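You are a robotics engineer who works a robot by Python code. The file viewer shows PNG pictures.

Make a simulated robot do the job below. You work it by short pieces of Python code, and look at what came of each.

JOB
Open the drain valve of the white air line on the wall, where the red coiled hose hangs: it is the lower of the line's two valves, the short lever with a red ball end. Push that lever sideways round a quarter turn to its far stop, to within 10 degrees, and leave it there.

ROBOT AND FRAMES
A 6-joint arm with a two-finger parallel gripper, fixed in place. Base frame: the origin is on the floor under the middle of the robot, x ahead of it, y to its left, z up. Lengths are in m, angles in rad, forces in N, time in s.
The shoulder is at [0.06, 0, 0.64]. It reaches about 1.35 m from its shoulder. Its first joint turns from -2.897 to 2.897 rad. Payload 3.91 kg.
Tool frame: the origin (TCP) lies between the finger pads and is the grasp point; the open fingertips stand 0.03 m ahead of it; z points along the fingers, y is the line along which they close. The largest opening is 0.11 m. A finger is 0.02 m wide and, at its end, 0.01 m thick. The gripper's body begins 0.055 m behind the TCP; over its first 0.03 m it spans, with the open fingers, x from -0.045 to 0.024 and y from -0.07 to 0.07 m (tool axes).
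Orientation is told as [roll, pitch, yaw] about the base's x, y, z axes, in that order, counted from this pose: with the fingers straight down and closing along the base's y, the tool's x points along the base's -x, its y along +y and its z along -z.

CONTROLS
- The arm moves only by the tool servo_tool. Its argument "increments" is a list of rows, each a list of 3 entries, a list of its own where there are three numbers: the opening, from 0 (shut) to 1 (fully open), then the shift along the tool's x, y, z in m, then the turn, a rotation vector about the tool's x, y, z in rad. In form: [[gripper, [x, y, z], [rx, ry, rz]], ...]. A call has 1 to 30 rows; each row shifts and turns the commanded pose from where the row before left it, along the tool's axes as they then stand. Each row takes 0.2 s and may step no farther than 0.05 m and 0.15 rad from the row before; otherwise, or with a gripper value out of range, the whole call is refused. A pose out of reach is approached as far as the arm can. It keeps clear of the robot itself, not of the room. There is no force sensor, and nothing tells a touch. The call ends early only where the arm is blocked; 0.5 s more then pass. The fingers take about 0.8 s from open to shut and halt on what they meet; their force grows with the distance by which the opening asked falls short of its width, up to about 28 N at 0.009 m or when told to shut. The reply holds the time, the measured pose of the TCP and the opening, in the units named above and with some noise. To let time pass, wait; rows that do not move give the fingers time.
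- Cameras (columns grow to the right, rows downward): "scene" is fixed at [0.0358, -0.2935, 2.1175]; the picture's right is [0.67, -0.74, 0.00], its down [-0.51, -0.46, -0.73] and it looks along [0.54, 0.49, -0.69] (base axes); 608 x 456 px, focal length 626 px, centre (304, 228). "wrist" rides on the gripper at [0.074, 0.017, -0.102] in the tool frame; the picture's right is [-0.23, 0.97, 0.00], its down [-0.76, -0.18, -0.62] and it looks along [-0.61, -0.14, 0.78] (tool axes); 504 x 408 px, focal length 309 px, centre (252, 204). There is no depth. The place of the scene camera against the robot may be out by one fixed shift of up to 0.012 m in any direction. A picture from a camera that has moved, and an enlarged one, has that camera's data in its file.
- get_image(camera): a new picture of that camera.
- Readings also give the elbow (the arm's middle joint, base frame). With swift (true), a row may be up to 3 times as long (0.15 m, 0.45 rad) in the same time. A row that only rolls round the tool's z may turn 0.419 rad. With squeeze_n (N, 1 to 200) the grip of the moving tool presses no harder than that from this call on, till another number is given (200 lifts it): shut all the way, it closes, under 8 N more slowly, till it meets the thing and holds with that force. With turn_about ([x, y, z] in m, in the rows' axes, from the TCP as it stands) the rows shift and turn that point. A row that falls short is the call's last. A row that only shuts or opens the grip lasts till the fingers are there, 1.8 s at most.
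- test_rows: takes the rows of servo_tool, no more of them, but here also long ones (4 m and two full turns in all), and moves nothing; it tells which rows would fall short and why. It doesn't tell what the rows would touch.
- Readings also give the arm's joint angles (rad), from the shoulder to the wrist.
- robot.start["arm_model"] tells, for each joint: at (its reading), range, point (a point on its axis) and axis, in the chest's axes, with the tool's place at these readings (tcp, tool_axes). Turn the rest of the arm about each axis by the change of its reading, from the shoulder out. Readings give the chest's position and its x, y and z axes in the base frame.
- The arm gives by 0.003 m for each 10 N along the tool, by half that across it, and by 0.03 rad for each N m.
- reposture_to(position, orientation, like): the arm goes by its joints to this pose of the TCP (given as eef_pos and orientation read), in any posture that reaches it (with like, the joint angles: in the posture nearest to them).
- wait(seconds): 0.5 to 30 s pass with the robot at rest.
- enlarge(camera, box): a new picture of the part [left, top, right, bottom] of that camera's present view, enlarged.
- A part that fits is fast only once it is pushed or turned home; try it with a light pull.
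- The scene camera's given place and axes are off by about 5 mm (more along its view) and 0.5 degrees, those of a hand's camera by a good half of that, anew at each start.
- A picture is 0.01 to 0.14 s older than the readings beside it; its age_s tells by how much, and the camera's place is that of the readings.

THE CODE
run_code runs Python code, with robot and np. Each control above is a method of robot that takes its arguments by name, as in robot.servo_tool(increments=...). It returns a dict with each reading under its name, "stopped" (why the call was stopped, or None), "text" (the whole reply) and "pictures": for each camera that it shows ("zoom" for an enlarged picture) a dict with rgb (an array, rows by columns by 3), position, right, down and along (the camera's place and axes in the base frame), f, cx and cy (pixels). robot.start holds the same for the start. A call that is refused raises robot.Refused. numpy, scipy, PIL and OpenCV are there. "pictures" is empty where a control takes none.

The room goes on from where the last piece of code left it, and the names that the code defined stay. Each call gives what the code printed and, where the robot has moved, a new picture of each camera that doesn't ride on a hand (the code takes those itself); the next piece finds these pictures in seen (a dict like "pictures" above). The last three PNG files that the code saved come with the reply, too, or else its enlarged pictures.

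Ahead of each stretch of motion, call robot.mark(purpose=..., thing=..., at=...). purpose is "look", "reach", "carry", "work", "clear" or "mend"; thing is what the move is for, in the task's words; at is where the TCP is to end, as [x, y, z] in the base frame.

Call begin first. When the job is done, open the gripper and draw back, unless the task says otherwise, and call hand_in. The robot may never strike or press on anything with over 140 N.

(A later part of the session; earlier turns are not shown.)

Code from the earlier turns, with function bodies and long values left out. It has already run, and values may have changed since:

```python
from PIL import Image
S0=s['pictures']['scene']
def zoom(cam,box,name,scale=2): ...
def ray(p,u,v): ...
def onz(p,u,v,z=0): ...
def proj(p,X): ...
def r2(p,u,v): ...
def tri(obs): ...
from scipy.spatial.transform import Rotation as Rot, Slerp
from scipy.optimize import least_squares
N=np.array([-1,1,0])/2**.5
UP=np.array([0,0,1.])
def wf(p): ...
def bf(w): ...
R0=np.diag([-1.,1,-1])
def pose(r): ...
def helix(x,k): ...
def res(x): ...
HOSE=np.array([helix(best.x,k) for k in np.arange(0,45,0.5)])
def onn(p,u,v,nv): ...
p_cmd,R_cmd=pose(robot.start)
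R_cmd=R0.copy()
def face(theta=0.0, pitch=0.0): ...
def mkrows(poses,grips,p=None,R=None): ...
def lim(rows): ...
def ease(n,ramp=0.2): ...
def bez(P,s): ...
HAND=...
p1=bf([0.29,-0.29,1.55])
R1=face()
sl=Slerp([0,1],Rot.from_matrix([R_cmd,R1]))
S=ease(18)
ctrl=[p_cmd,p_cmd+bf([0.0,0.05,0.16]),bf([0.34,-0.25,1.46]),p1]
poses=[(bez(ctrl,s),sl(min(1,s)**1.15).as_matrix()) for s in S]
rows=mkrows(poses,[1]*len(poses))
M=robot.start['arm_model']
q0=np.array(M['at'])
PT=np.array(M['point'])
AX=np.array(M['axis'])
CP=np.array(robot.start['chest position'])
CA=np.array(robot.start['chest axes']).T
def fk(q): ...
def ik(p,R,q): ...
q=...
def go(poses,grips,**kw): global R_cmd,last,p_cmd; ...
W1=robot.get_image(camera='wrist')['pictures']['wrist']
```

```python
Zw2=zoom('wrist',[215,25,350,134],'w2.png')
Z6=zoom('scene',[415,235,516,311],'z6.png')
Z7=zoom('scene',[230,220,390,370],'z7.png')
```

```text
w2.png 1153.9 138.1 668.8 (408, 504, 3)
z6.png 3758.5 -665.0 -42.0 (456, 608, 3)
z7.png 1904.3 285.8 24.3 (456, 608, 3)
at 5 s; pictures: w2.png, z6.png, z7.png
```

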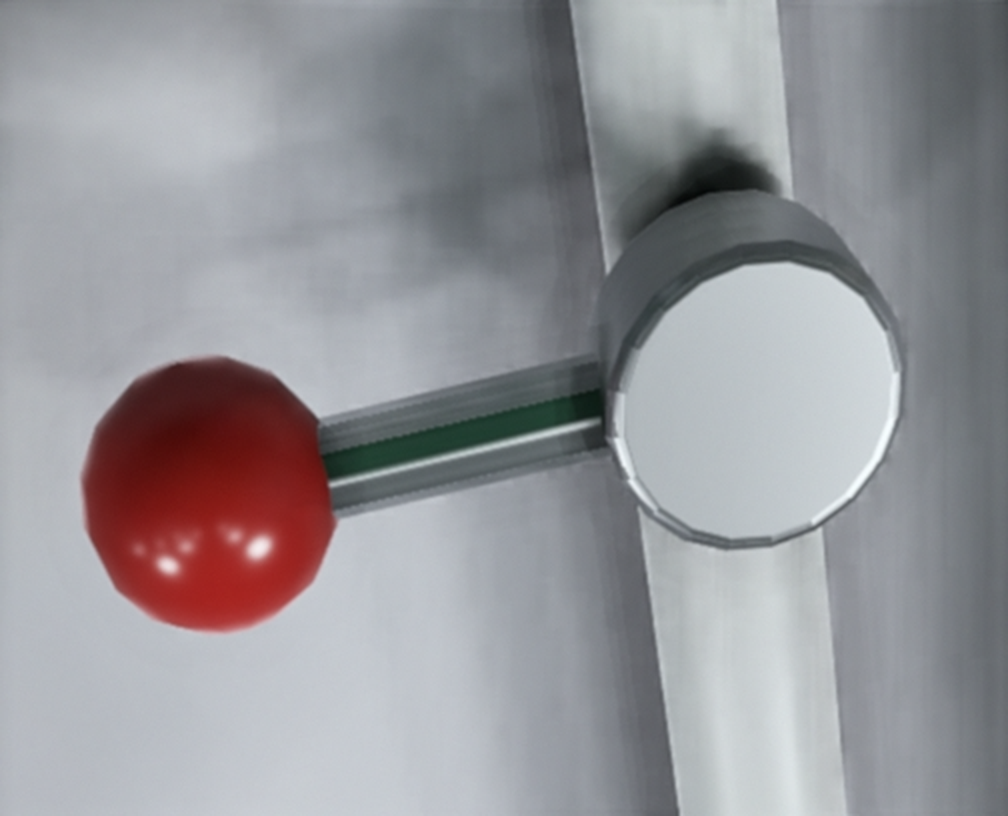

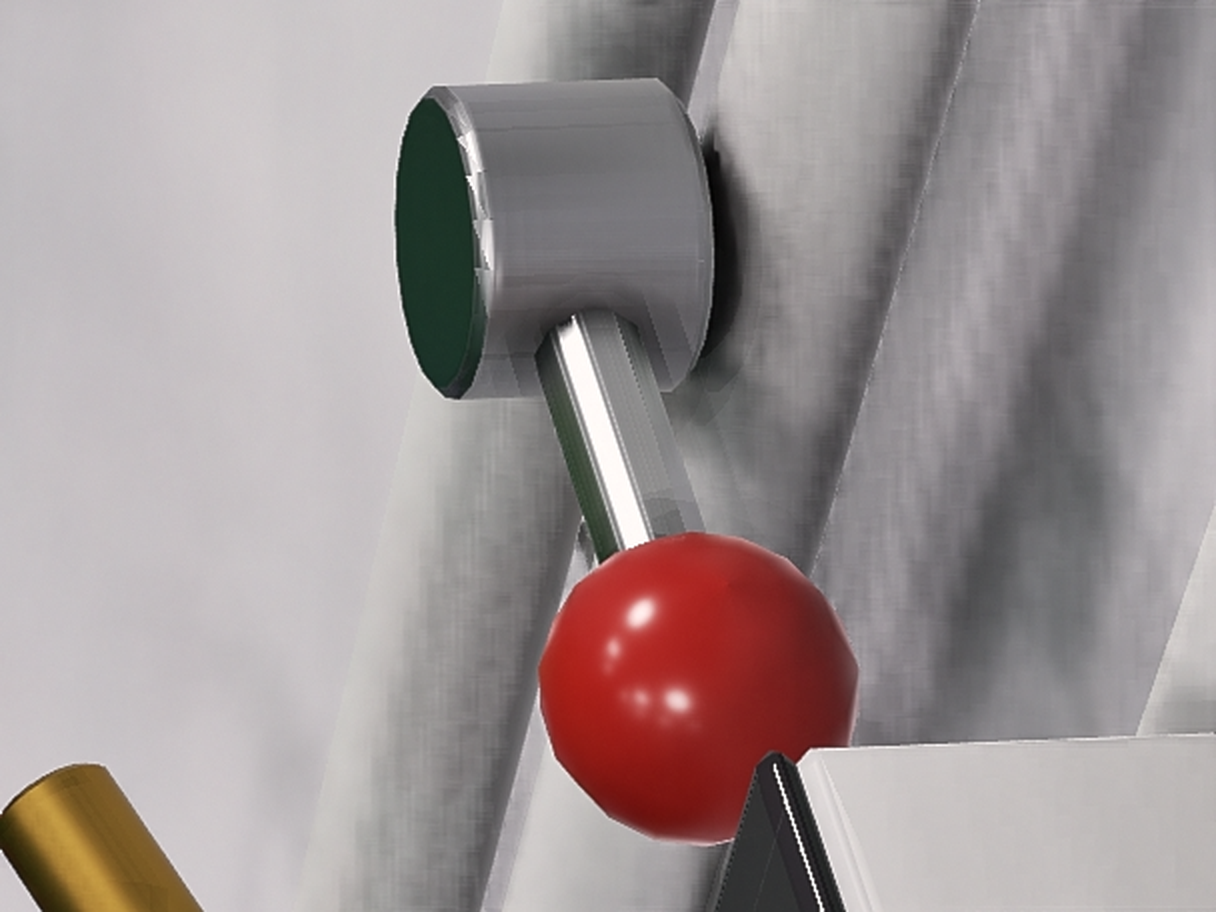

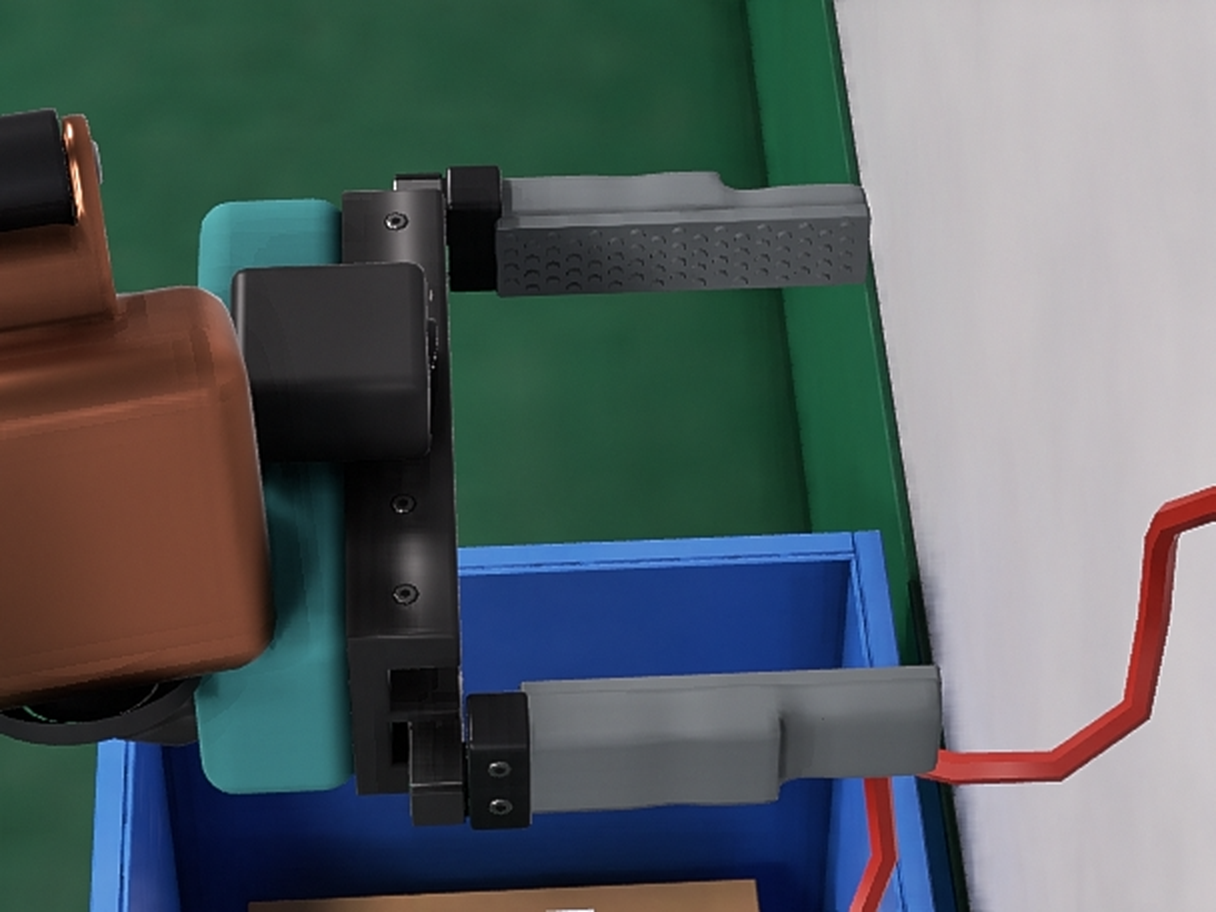

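```python
p,R=pose(last)
for t,uv in [([-.01,.055,.03],(868,215)),([.01,.055,.03],(866,283)),([-.01,-.055,.03],(935,666)),([.01,-.065,.03],(938,775))]:
    X=p+R@np.array(t); d=r2(Z7,*uv); v=X-Z7['position']; off=v-d*(v@d)
    print('scene',t,(proj(Z7,X)*2).round(),uv,wf(off).round(4))
for t,uv in [([.01,.055,.03],(737,230)),([-.01,.055,.03],(735,303)),([.01,-.055,.03],(275,329)),([-.01,-.055,.03],(307,386))]:
    X=p+R@np.array(t); print('wrist',t,(proj(W1,X)*2).round(),uv)
for nm,a,b in [('ball',(211,493),(698,688)),('hubface',(758,402),(436,243))]:
    X,e=tri([(Zw2['position'],r2(Zw2,*a)),(Z6['position'],r2(Z6,*b))]); print(nm,wf(X).round(4),np.round(e,4),'dist',np.linalg.norm(X-Zw2['position']),np.linalg.norm(X-Z6['position']))
def dang(p,a,b): return np.arccos(r2(p,*a)@r2(p,*b))
print('ball ang',dang(Zw2,(82,493),(340,493)),dang(Zw2,(211,355),(211,632)),dang(Z6,(539,688),(858,688)),dang(Z6,(698,532),(698,845)))
```

```text
scene [-0.01, 0.055, 0.03] [862. 256.] (868, 215) [-0.0057  0.0017 -0.0058]
scene [0.01, 0.055, 0.03] [856. 323.] (866, 283) [-0.0057  0.0024 -0.0057]
scene [-0.01, -0.055, 0.03] [929. 696.] (935, 666) [-0.0042  0.0014 -0.0034]
scene [0.01, -0.065, 0.03] [929. 808.] (938, 775) [-0.0045  0.002  -0.0036]
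wrist [0.01, 0.055, 0.03] [739. 219.] (737, 230)
wrist [-0.01, 0.055, 0.03] [739. 298.] (735, 303)
wrist [0.01, -0.055, 0.03] [281. 318.] (275, 329)
wrist [-0.01, -0.055, 0.03] [314. 382.] (307, 386)
ball [ 0.2801 -0.4544  1.5643] [0.0032 0.0032] dist 0.2822455696038874 0.7542654976172534
hubface [ 0.3406 -0.4431  1.5647] [0.003 0.003] dist 0.2728643920807795 0.7894512648534556
ball ang 0.10481916799179422 0.10577961881796698 0.03937256568505607 0.03980441815185634
at 5 s; pictures: none, as the robot has not moved
```

```python
SO=bf([-0.005,0.002,-0.0046])
def sh(p): q=dict(p); q['position']=p['position']+SO; return q
Z6c=sh(Z6); S0c=sh(S0)
for du,dv in [(0,0),(9,-15),(18,-30)]:
  for nm,a,b in [('ball',(211,493),(698,688)),('hubface',(758,402),(436,243))]:
    X,e=tri([(Zw2['position'],r2(Zw2,a[0]+du,a[1]+dv)),(Z6c['position'],r2(Z6c,*b))]); print(du,dv,nm,wf(X).round(4),np.round(e,4))
# box corners
for nm,a,b in [('box front top',(327,510),(480,297)),('box front bottom',(198,292),(455,381)),('back top',(400,487),(527,254))]:
    X,e=tri([(W1['position'],r2(W1,*a)),(S0c['position'],ray(S0c,*b))]); print(nm,wf(X).round(4),np.round(e,4))
# pipe: two planes
n1=np.cross(r2(W1,604,0),r2(W1,658,485)); n2=np.cross(ray(S0c,550,0),ray(S0c,455,345))
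for z in (1.5,1.56,1.62):
    X=np.linalg.solve(np.array([n1,n2,UP]),[n1@W1['position'],n2@S0c['position'],z]); print('pipe',wf(X).round(4))
print('pipe dia',dang(Zw2,(580,60),(780,60))*0.29)
Zw3=zoom('wrist',[250,0,504,260],'w3.png')
```

```text
0 0 ball [ 0.2778 -0.4522  1.5614] [0.0001 0.0001]
0 0 hubface [ 0.338  -0.4403  1.5617] [0.0001 0.0001]
9 -15 ball [ 0.2791 -0.4527  1.5601] [0.0002 0.0002]
9 -15 hubface [ 0.3391 -0.4408  1.5605] [0.0001 0.0001]
18 -30 ball [ 0.2803 -0.4532  1.5588] [0.0003 0.0003]
18 -30 hubface [ 0.3402 -0.4412  1.5593] [0.0001 0.0001]
box front top [ 0.1619 -0.4048  1.6911] [0.0006 0.0006]
box front bottom [ 0.162  -0.4043  1.5618] [0.0007 0.0007]
back top [ 0.1843 -0.446   1.7216] [0.0005 0.0005]
pipe [ 0.3374 -0.4759  1.5   ]
pipe [ 0.3374 -0.4759  1.56  ]
pipe [ 0.3375 -0.4759  1.62  ]
pipe dia 0.02147590577123894
w3.png 485.0 108.6 320.1 (408, 504, 3)
at 5 s; pictures: w3.png
```

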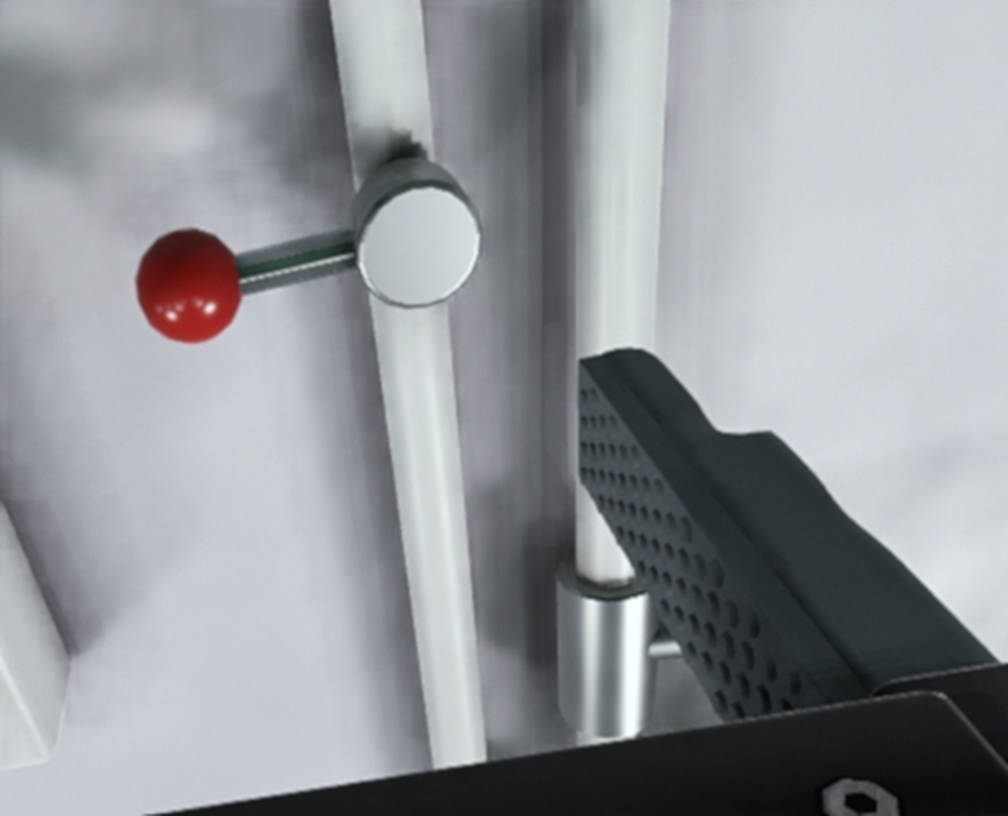

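```python
HUB=np.array([0.3386,-0.4525,1.561]); L=0.0602; NT=-0.429
def at(phi,L=L,n=NT):  # phi: lever angle, + = up (counter-clockwise seen from the room)
    return bf([HUB[0]-L*np.cos(phi),n,HUB[2]+L*np.sin(phi)]), face(-np.pi/2-phi)
p2,R2=at(0)
n=18; S=ease(n,0.25); T=np.r_[ease(14,0.2),np.ones(n-14)]
ctrl=[p_cmd,p2+0.09*N,p2+0.04*N,p2]
poses=[(bez(ctrl,s),face(-np.pi/2*t)) for s,t in zip(S,T)]
G=0.041/0.11
rows=mkrows(poses,[G]*n); print(lim(rows))
print(robot.test_rows(increments=rows)['text'])
q=np.array(last['joint angles'])
for P_,Q in poses[::3]+[poses[-1]]:
    q=ik(P_,Q,q); print(wf(P_).round(3),q.round(2))
for sg in (1,-1):
    qq=q.copy()
    for ph in np.linspace(0,1.75,5): qq=ik(*at(sg*ph),qq)
    print(sg,qq.round(2))
assert lim(rows)[1]<0.15
robot.mark(purpose='reach',thing='drain valve lever with the red ball end',at=p2.tolist())
r=go(poses,[G]*n)
W2=robot.get_image(camera='wrist')['pictures']['wrist']
Image.fromarray(W2['rgb']).resize((1008,816),Image.LANCZOS).save('w2.png')
Z8=zoom('scene',[415,235,516,311],'z8.png')
```

```text
(np.float64(0.010176311575615557), np.float64(0.13058876826085866))
every row is in reach
[ 0.289 -0.293  1.551] [-0.61 -0.38  0.    1.36 -1.47  1.42  0.93]
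[ 0.285 -0.314  1.555] [-0.52 -0.37  0.    1.35 -1.42  1.36  0.56]
[ 0.281 -0.343  1.558] [-0.41 -0.36  0.    1.33 -1.35  1.26  0.15]
[ 0.279 -0.372  1.56 ] [-0.31 -0.35  0.    1.32 -1.28  1.18 -0.26]
[ 0.279 -0.4    1.561] [-0.22 -0.33  0.    1.3  -1.23  1.11 -0.63]
[ 0.278 -0.423  1.561] [-0.15 -0.31  0.    1.29 -1.18  1.06 -0.69]
[ 0.278 -0.429  1.561] [-0.13 -0.3   0.    1.29 -1.17  1.04 -0.7 ]
1 [-0.26 -0.13  0.    1.01 -1.21  1.17 -2.52]
-1 [-0.26 -0.27  0.    1.4  -1.32  1.1   1.24]
t: 8.8
eef_pos: [0.4985, -0.1056, 1.5615]
orientation: [-1.571, 0.001, 0.783]
gripper_width: 0.041
joint angles: [-0.133, -0.305, 0.0, 1.285, -1.169, 1.04, -0.698]
elbow: [-0.0764, -0.0183, 1.2179]
joints allow a turn about the tool's z of: [3.665, -2.269]
chest position: [0.0607, 0.0, 0.639]
chest axes: [[1.0, 0.0, -0.0012], [0.0, 1.0, 0.0001], [0.0012, -0.0001, 1.0]]
stopped None wf [ 0.2778 -0.4272  1.5615] err [-0.0006  0.0018  0.0005] [ 0.0002  0.0024 -0.001 ]
z8.png 3758.5 -665.0 -42.0 (456, 608, 3)
at 9 s; pictures: scene, w2.png, z8.png
```

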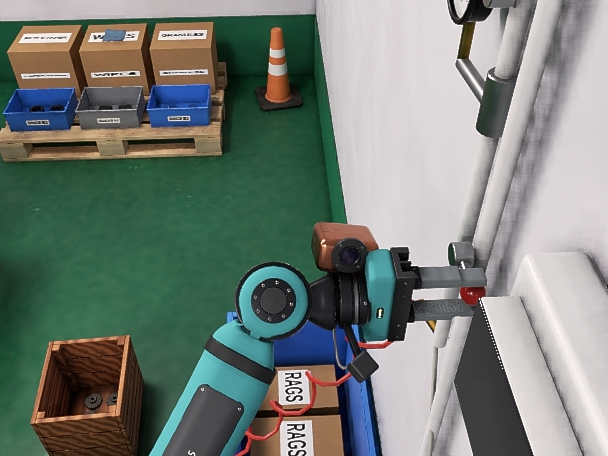

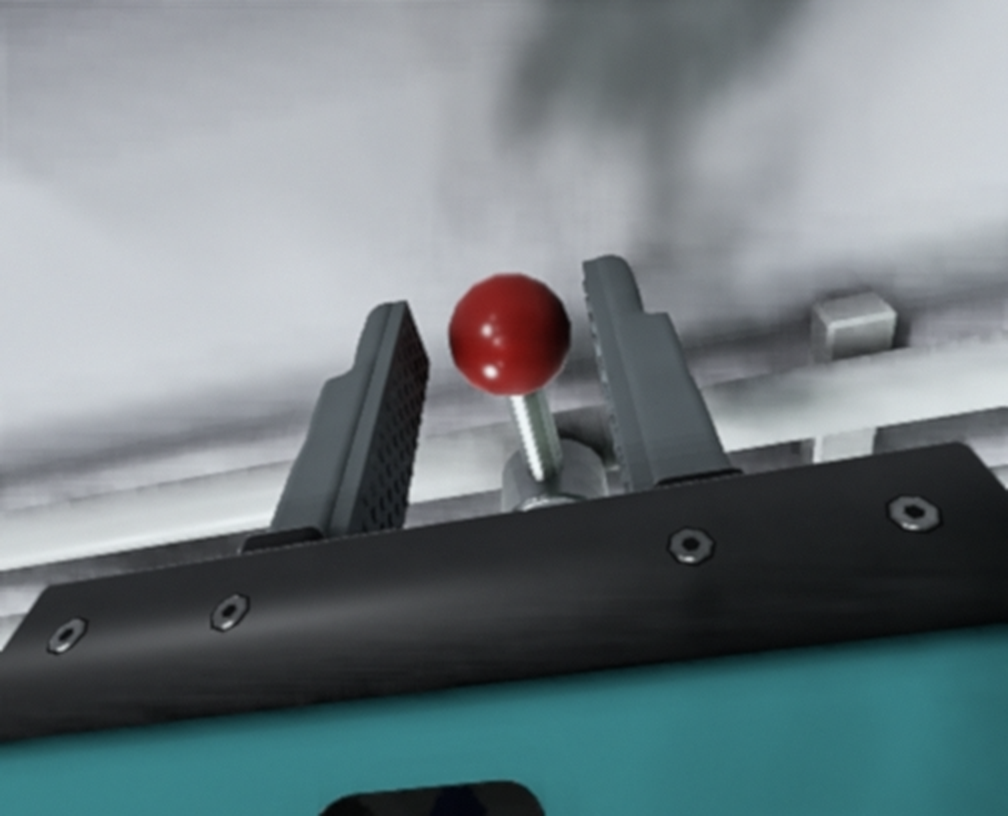

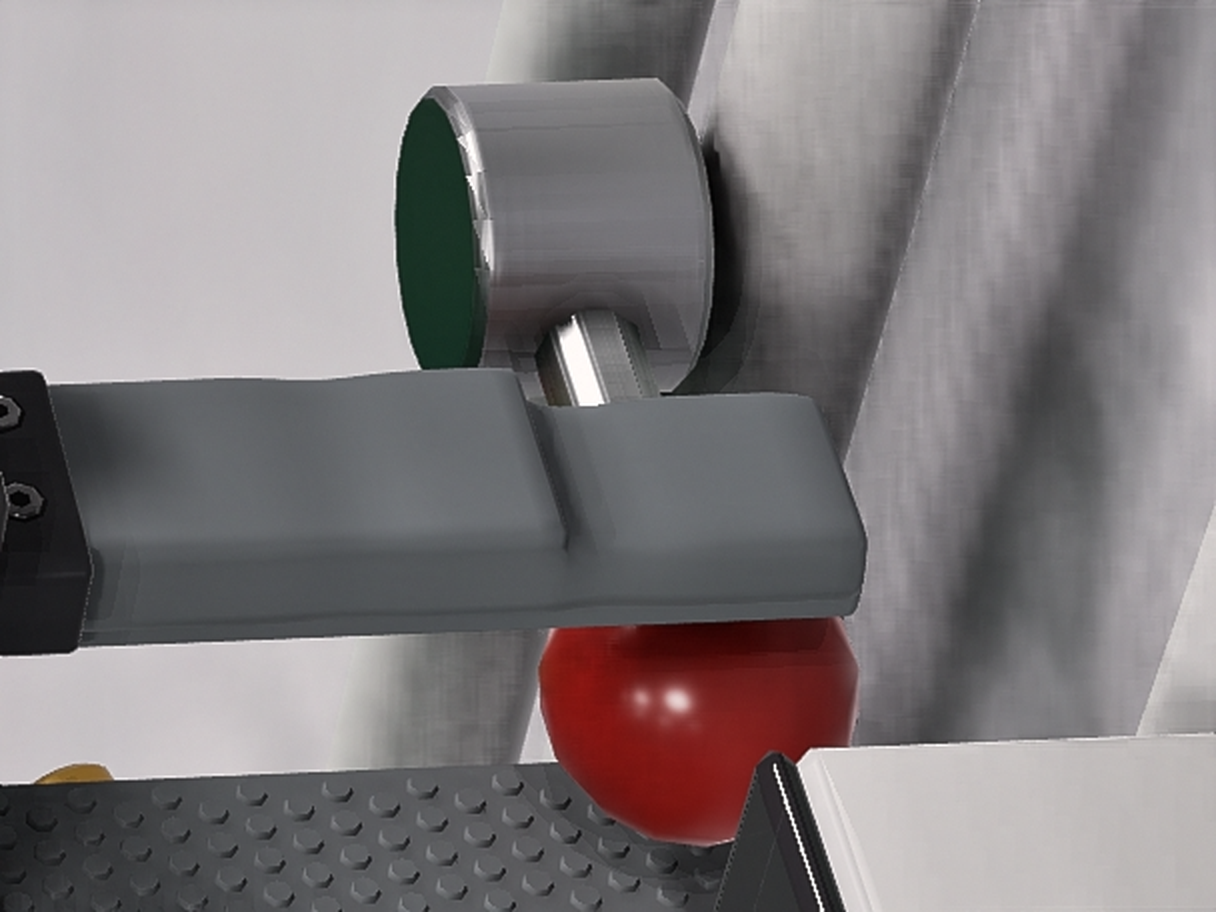

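```python
import cv2
def ball(pic,near=None):
    im=pic['rgb'].astype(float); m=((im[...,0]>1.8*im[...,1]+8)&(im[...,0]>1.8*im[...,2]+8)).astype(np.uint8)
    cs,_=cv2.findContours(m,cv2.RETR_EXTERNAL,cv2.CHAIN_APPROX_NONE)
    c=max(cs,key=cv2.contourArea)[:,0,:].astype(float)+0.5
    D=np.array([ray(pic,*x) for x in c]); w=np.ones(len(D))
    for _ in range(20):
        v=np.linalg.lstsq(D*w[:,None],w,rcond=None)[0]; ang=np.arccos(1/np.linalg.norm(v)); v/=np.linalg.norm(v)
        e=(np.arccos(np.clip(D@v,-1,1))-ang)*pic['f']; w=1/(1+(e/1.5)**2)
    return v,ang+0.5/pic['f']
def zw(box): return robot.enlarge(camera='wrist',box=box)['pictures']['zoom']
Zw4=zw([170,100,350,246])
Image.fromarray(Zw4['rgb']).resize((1008,816),Image.LANCZOS).save('w4.png')
v1,a1=ball(Zw2); v2,a2=ball(Zw4); vs,as_=ball(Z6c)
p,R=pose(last)
for nm,obs in [('ww',[(Zw2['position'],v1),(Zw4['position'],v2)]),('w2s',[(Z6c['position'],vs),(Zw4['position'],v2)]),('all',[(Z6c['position'],vs),(Zw4['position'],v2),(Zw2['position'],v1)])]:
    X,e=tri(obs); print(nm,wf(X).round(4),np.round(e,4),'tool',(R.T@(X-p)).round(4),'radius',np.sin(a1)*np.linalg.norm(X-Zw2['position']),np.sin(a2)*np.linalg.norm(X-Zw4['position']),np.sin(as_)*np.linalg.norm(X-Z6c['position']))
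for t in ([.01,.0205,.03],[-.01,.0205,.03],[.01,-.0205,.03],[-.01,-.0205,.03]):
    print(t,(proj(Zw4,p+R@np.array(t))*2).round(),(proj(sh(Z8),p+R@np.array(t))*2).round())
```

```text
ww [ 0.2781 -0.4476  1.561 ] [0. 0.] tool [-0.0003  0.0005  0.0204] radius 0.013679306962501112 0.013404205566802944 0.014384561955787573
w2s [ 0.2794 -0.4516  1.561 ] [0.0011 0.0011] tool [-0.0016  0.0005  0.0244] radius 0.013860773830073949 0.013780722332306884 0.014421335346018166
all [ 0.2784 -0.4509  1.5616] [0.0011 0.0014 0.0008] tool [-0.0006 -0.0001  0.0237] radius 0.013840182765859164 0.013684253811182349 0.01439808028463452
[0.01, 0.0205, 0.03] [680. 166.] [736. 902.]
[-0.01, 0.0205, 0.03] [714. 370.] [685. 745.]
[0.01, -0.0205, 0.03] [203. 268.] [819. 623.]
[-0.01, -0.0205, 0.03] [272. 456.] [764. 465.]
at 9 s; pictures: w4.png
```

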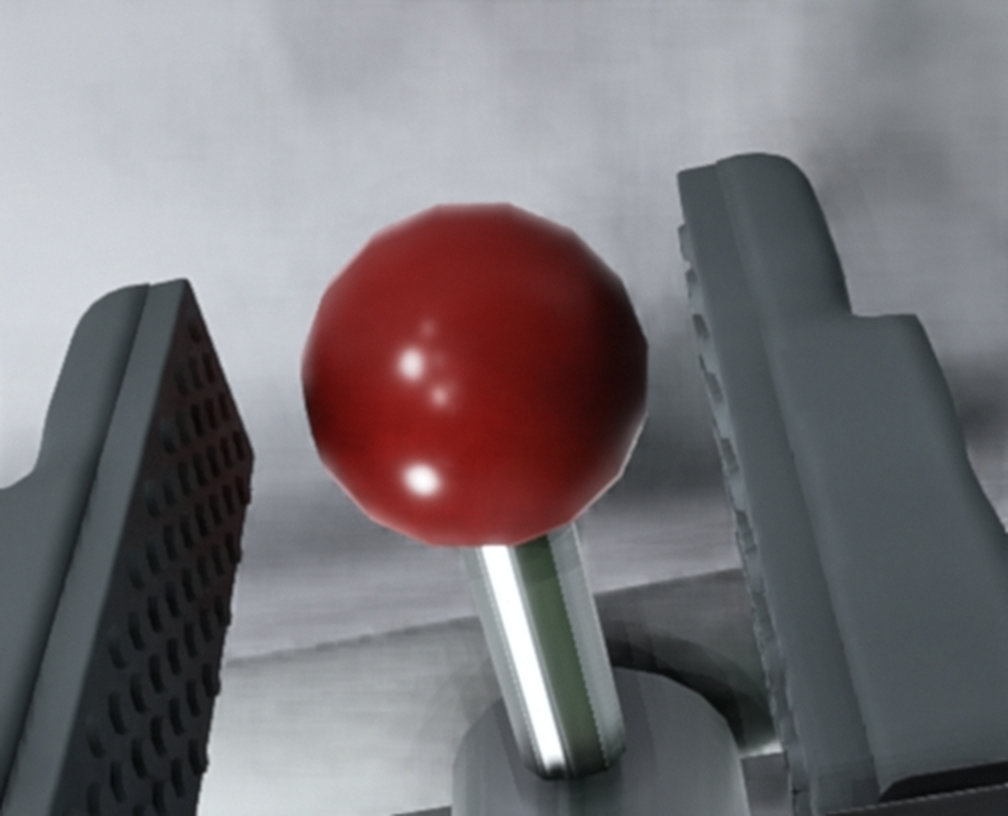

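```python
NT=-0.4278
robot.mark(purpose='work',thing='drain valve lever with the red ball end',at=at(np.radians(96),n=NT)[0].tolist())
poses=[at(np.radians(a),n=NT) for a in (3.5,7,10.5)]
r=go(poses,[G]*3)
def lever(tag):
    Zw=zw([170,100,350,246]); Image.fromarray(Zw['rgb']).resize((1008,816),Image.LANCZOS).save(f'w_{tag}.png')
    v,a=ball(Zw); X=Zw['position']+v*(0.0134/np.sin(a)); w_=wf(X)
    p,R=pose(last)
    print('ball',w_.round(4),'tool',(R.T@(X-p)).round(4),'angle',np.degrees(np.arctan2(w_[2]-HUB[2],HUB[0]-w_[0])).round(1),'radius',np.hypot(w_[2]-HUB[2],HUB[0]-w_[0]).round(4))
lever('a')
Z9=zoom('scene',[415,235,516,311],'z9.png')
```

```text
t: 10.4
eef_pos: [0.5007, -0.1041, 1.5676]
orientation: [-1.553, 0.186, 0.788]
gripper_width: 0.0443
joint angles: [-0.14, -0.291, 0.0, 1.251, -1.15, 1.066, -0.911]
elbow: [-0.0645, -0.0163, 1.2194]
joints allow a turn about the tool's z of: [3.84, -2.094]
chest position: [0.0614, 0.0003, 0.6397]
chest axes: [[1.0, 0.0, -0.0019], [0.0, 1.0, 0.0], [0.0019, 0.0, 1.0]]
stopped None wf [ 0.2804 -0.4277  1.5676] err [ 0.001   0.0001 -0.0044] [-0.0173 -0.0025 -0.0028]
ball [ 0.2773 -0.4462  1.5603] tool [0.0018 0.0074 0.0186] angle -0.6 radius 0.0613
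z9.png 3758.5 -665.0 -42.0 (456, 608, 3)
at 10 s; pictures: scene, w_a.png, z9.png
```

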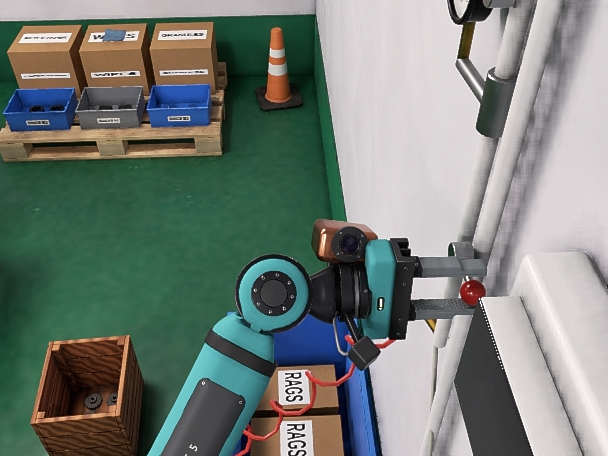

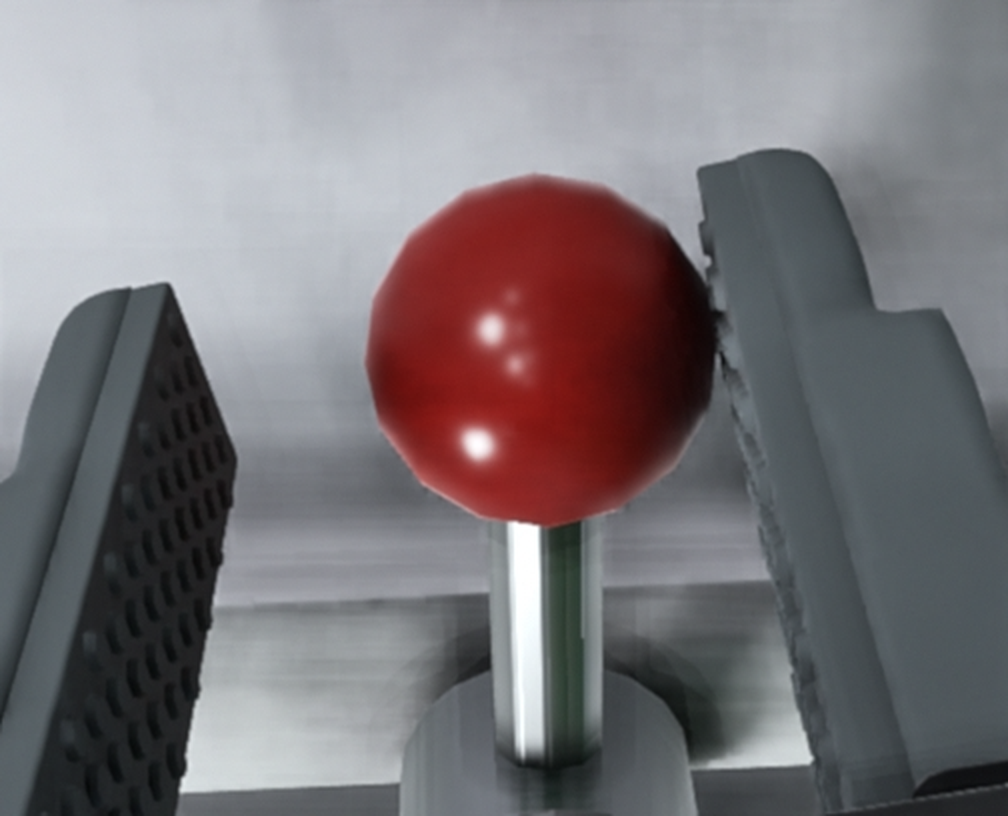

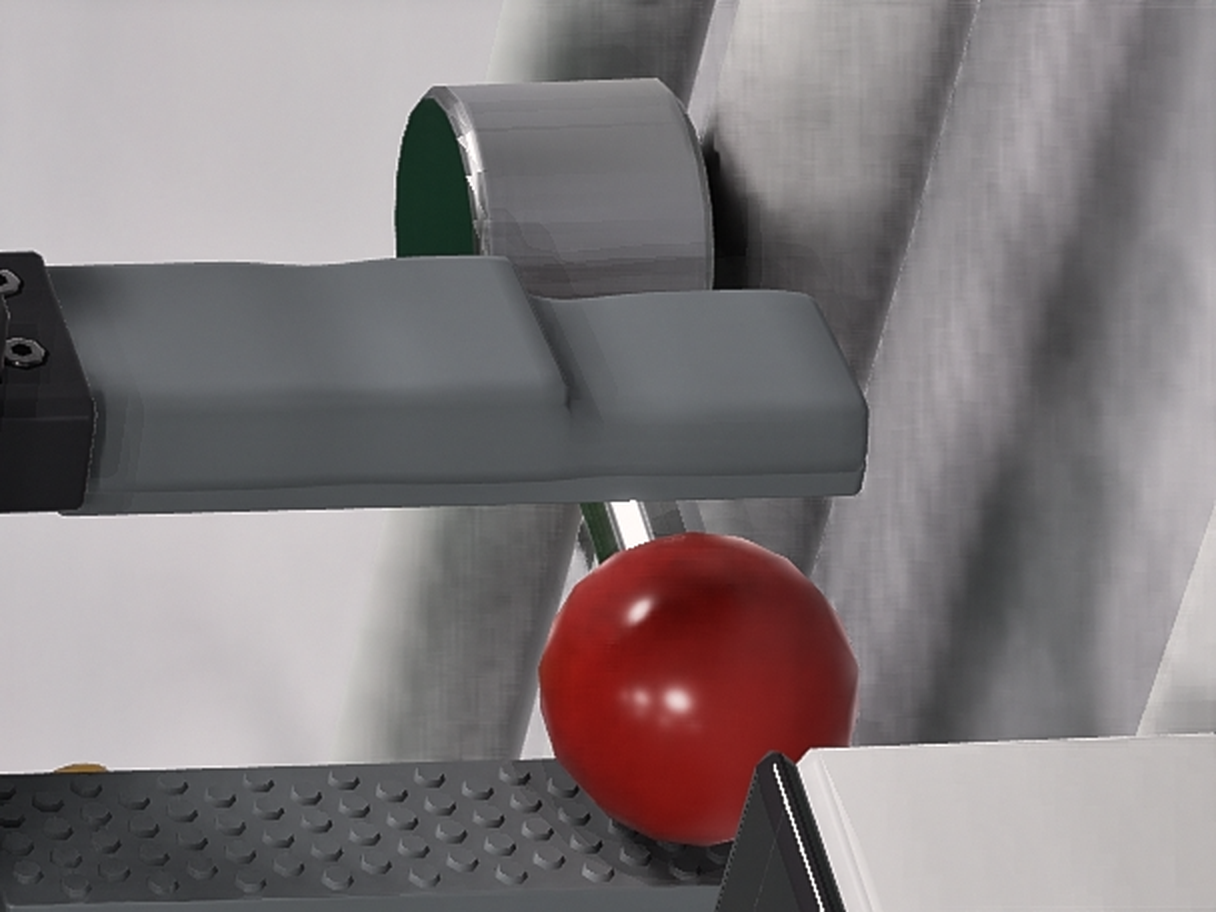

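```python
robot.mark(purpose='work',thing='drain valve lever with the red ball end',at=at(np.radians(-96),n=NT)[0].tolist())
poses=[at(np.radians(a),n=NT) for a in (5,-2,-8,-13)]
r=go(poses,[G]*4)
lever('b')
Z10=zoom('scene',[415,235,516,311],'z10.png')
```

```text
t: 11.8
eef_pos: [0.4997, -0.105, 1.5498]
orientation: [-1.574, -0.223, 0.788]
gripper_width: 0.0415
joint angles: [-0.138, -0.318, 0.0, 1.319, -1.183, 1.033, -0.45]
elbow: [-0.0788, -0.0182, 1.2194]
joints allow a turn about the tool's z of: [3.316, -2.443]
chest position: [0.061, 0.0003, 0.6398]
chest axes: [[1.0, 0.0, -0.001], [0.0, 1.0, 0.0], [0.001, 0.0, 1.0]]
stopped None wf [ 0.2791 -0.4276  1.5498] err [-0.0008  0.0002  0.0023] [ 0.0026 -0.0025 -0.0039]
ball [ 0.2775 -0.4474  1.5579] tool [-0.0002 -0.0082  0.0198] angle -2.9 radius 0.0611
z10.png 3758.5 -665.0 -42.0 (456, 608, 3)
at 12 s; pictures: scene, w_b.png, z10.png
```

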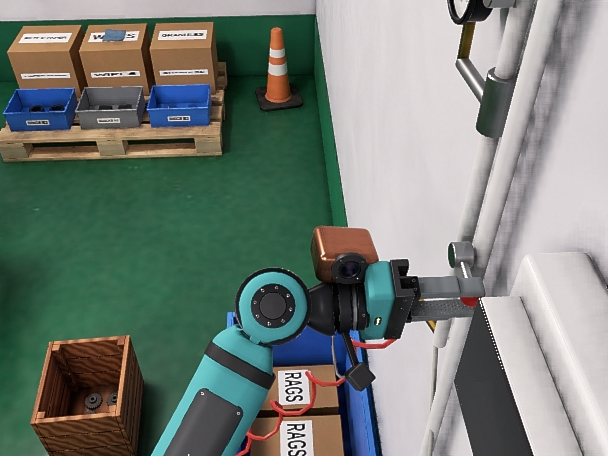

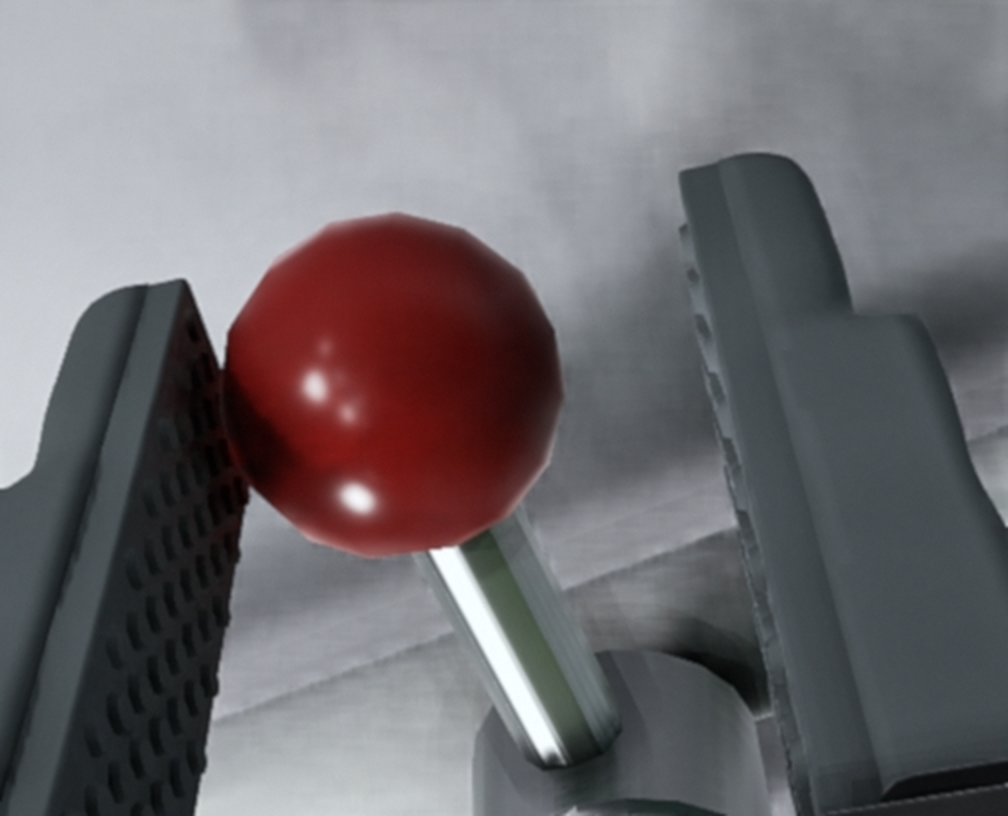

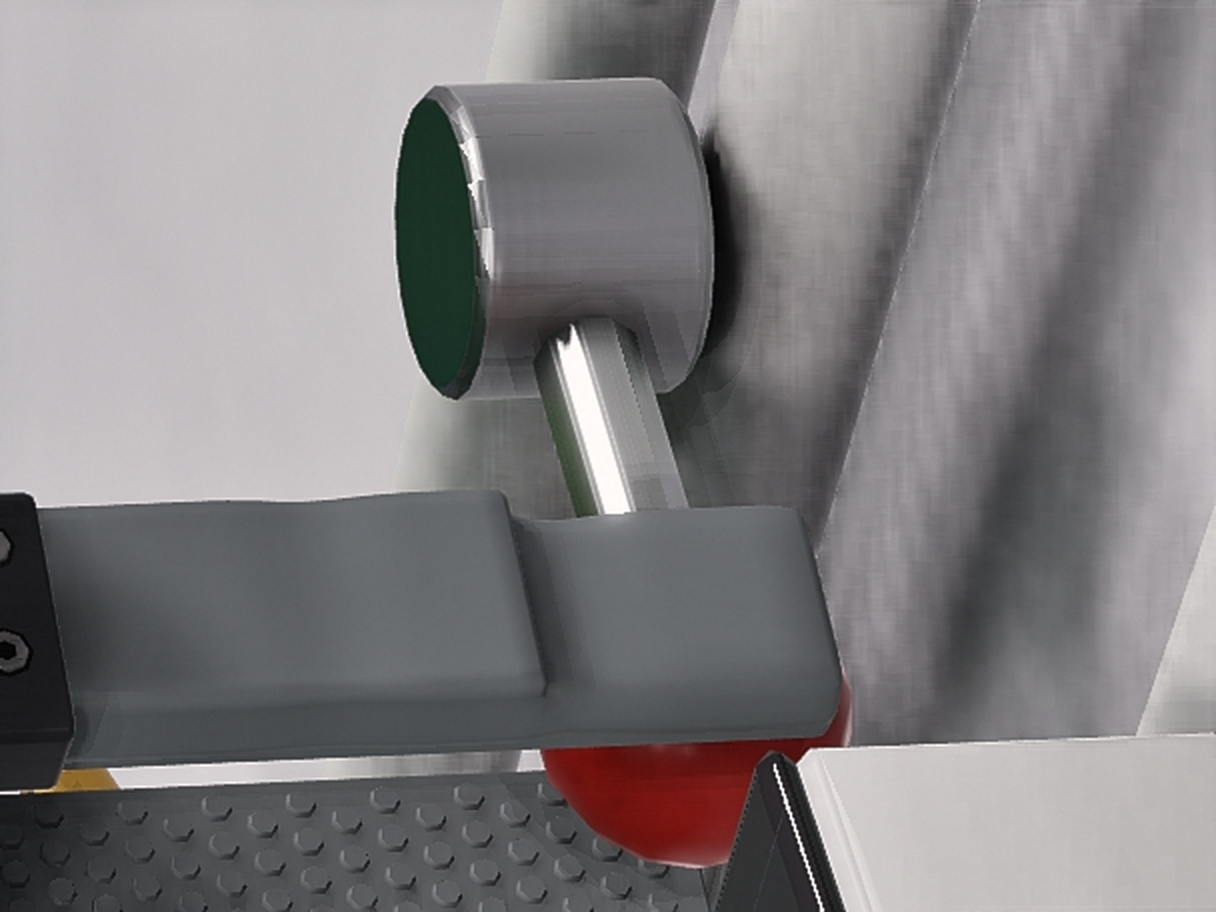

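```python
n1=np.cross(r2(W1,762,0),r2(W1,754,340)); n2=np.cross(ray(S0c,487,155),ray(S0c,440,343))
X=np.linalg.solve(np.array([n1,n2,UP]),[n1@W1['position'],n2@S0c['position'],1.5]); print('other pipe',wf(X).round(4))
assert wf(X)[0]>0.40 or wf(X)[1]<-0.474
S=ease(15,0.2)
poses=[at(np.radians(-13-89*s),n=NT) for s in S]
rows=mkrows(poses,[G]*len(poses)); print(lim(rows))
robot.mark(purpose='work',thing='drain valve lever with the red ball end',at=poses[-1][0].tolist())
r=go(poses,[G]*len(poses))
lever('c')
Z11=zoom('scene',[400,235,534,335],'z11.png')
```

```text
other pipe [ 0.3989 -0.4796  1.5   ]
(np.float64(0.007244555517053228), np.float64(0.12041418870348498))
t: 15.3
eef_pos: [0.547, -0.058, 1.5034]
orientation: [1.568, -1.358, -2.364]
gripper_width: 0.0429
joint angles: [-0.258, -0.276, 0.0, 1.393, -1.326, 1.11, 1.271]
elbow: [-0.0538, -0.0333, 1.2256]
joints allow a turn about the tool's z of: [1.745, -4.189]
chest position: [0.0612, -0.001, 0.6393]
chest axes: [[1.0, -0.0003, -0.0005], [0.0003, 1.0, 0.0012], [0.0005, -0.0012, 1.0]]
stopped None wf [ 0.3458 -0.4278  1.5034] err [-0.0053  0.      0.0013] [ 0.0104 -0.0016  0.0034]
ball [ 0.3373 -0.4524  1.503 ] tool [-0.0014 -0.0081  0.0247] angle -88.7 radius 0.058
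z11.png 2842.3 -435.6 -30.6 (456, 608, 3)
at 16 s; pictures: scene, w_c.png, z11.png
```

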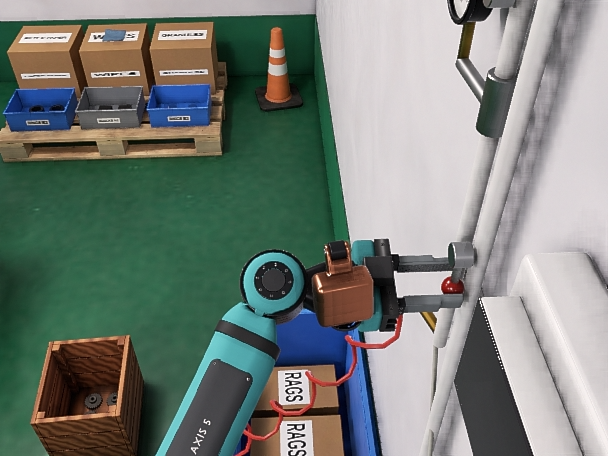

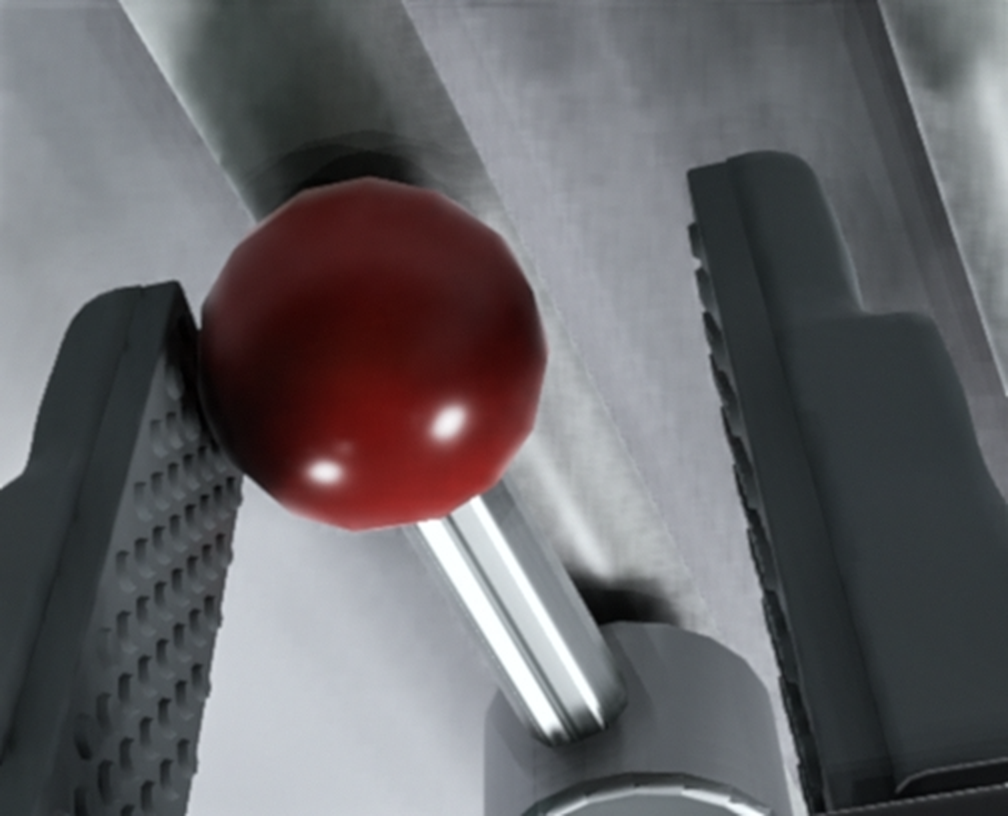

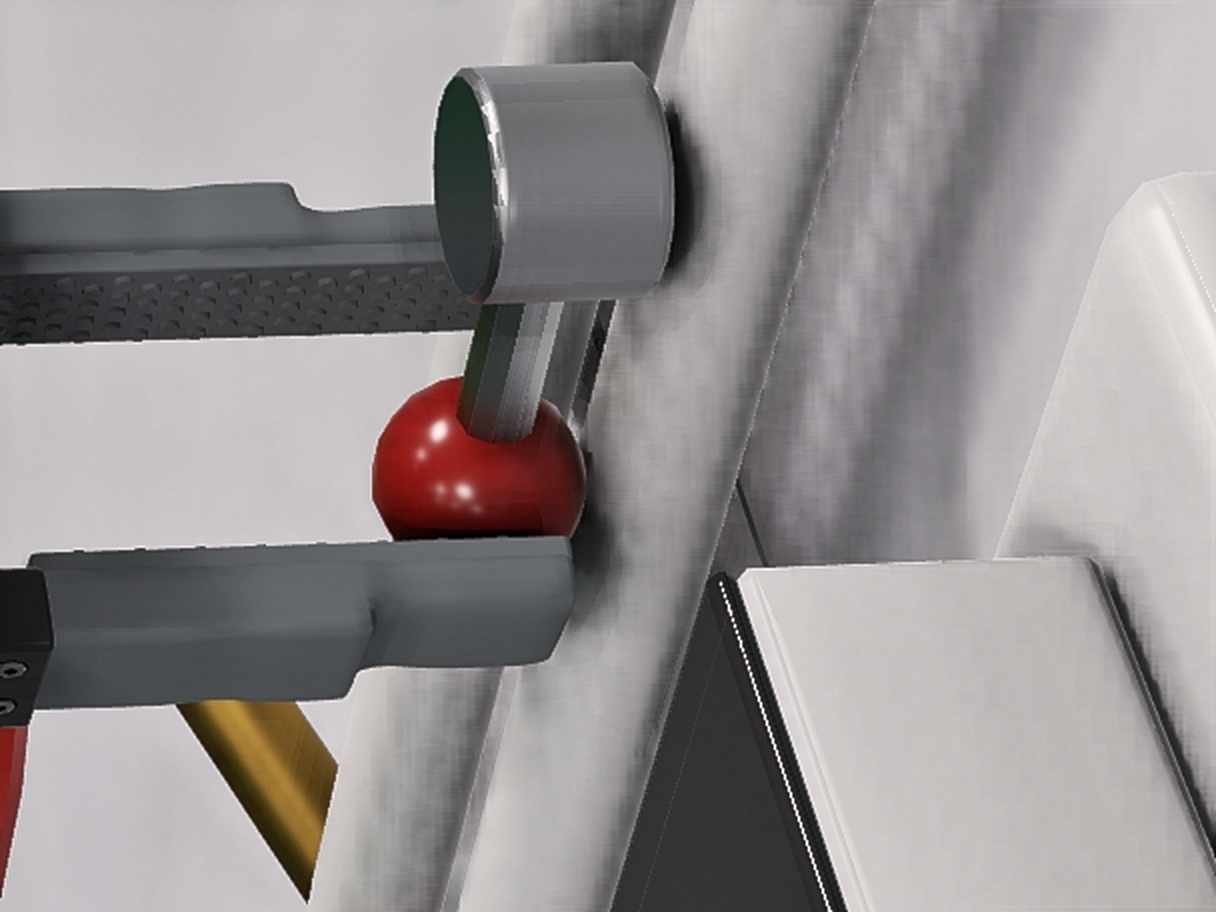

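```python
vs,_=ball(sh(Z11))
def ang_from(v,o):
    ph=np.radians(np.arange(-130,30,0.1)); C=np.array([bf([HUB[0]-L*np.cos(a),HUB[1],HUB[2]+L*np.sin(a)]) for a in ph])
    e=np.linalg.norm(np.cross(C-o,v),axis=1); return np.degrees(ph[e.argmin()]).round(1),e.min().round(4)
print('scene angle now',ang_from(vs,sh(Z11)['position']),'at start',ang_from(ball(Z6c)[0],Z6c['position']))
pa=p_cmd.copy(); pb=at(np.radians(-91),n=NT)[0]; p3=pb+0.13*N
print(wf(pa),wf(pb),wf(p3))
pts=[pa+0.55*(pb-pa)+0.0005*N, pb+0.004*N]+[pb+d*N for d in (0.014,0.030,0.050,0.072,0.094,0.112,0.124,0.13)]
poses=[(x,R_cmd) for x in pts]
grips=[G]*4+[1]*6
robot.mark(purpose='clear',thing='drain valve lever with the red ball end',at=p3.tolist())
r=go(poses,grips)
W4=robot.get_image(camera='wrist')['pictures']['wrist']
Image.fromarray(W4['rgb']).resize((1008,816),Image.LANCZOS).save('w_end.png')
Z12=zoom('scene',[400,235,534,335],'z12.png')
print('scene angle after',ang_from(ball(sh(Z12))[0],sh(Z12)['position']))
```

```text
scene angle now (np.float64(-90.1), np.float64(0.0006)) at start (np.float64(-0.4), np.float64(0.0004))
[ 0.35111628 -0.4278      1.50211551] [ 0.33965063 -0.4278      1.50080917] [ 0.33965063 -0.2978      1.50080917]
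t: 18.5
eef_pos: [0.4486, 0.0296, 1.5019]
orientation: [1.57, -1.363, -2.359]
gripper_width: 0.1099
joint angles: [-0.623, -0.363, 0.0, 1.459, -1.497, 1.428, 1.299]
elbow: [-0.0744, -0.0945, 1.2124]
joints allow a turn about the tool's z of: [1.571, -4.189]
chest position: [0.061, -0.0007, 0.6392]
chest axes: [[1.0, 0.0, -0.001], [0.0, 1.0, 0.0001], [0.001, -0.0001, 1.0]]
stopped None wf [ 0.3381 -0.2963  1.5019] err [-0.0015  0.0015  0.0011] [ 0.0035 -0.0006 -0.0016]
z12.png 2842.3 -435.6 -30.6 (456, 608, 3)
scene angle after (np.float64(-89.7), np.float64(0.0007))
at 19 s; pictures: scene, w_end.png, z12.png
```

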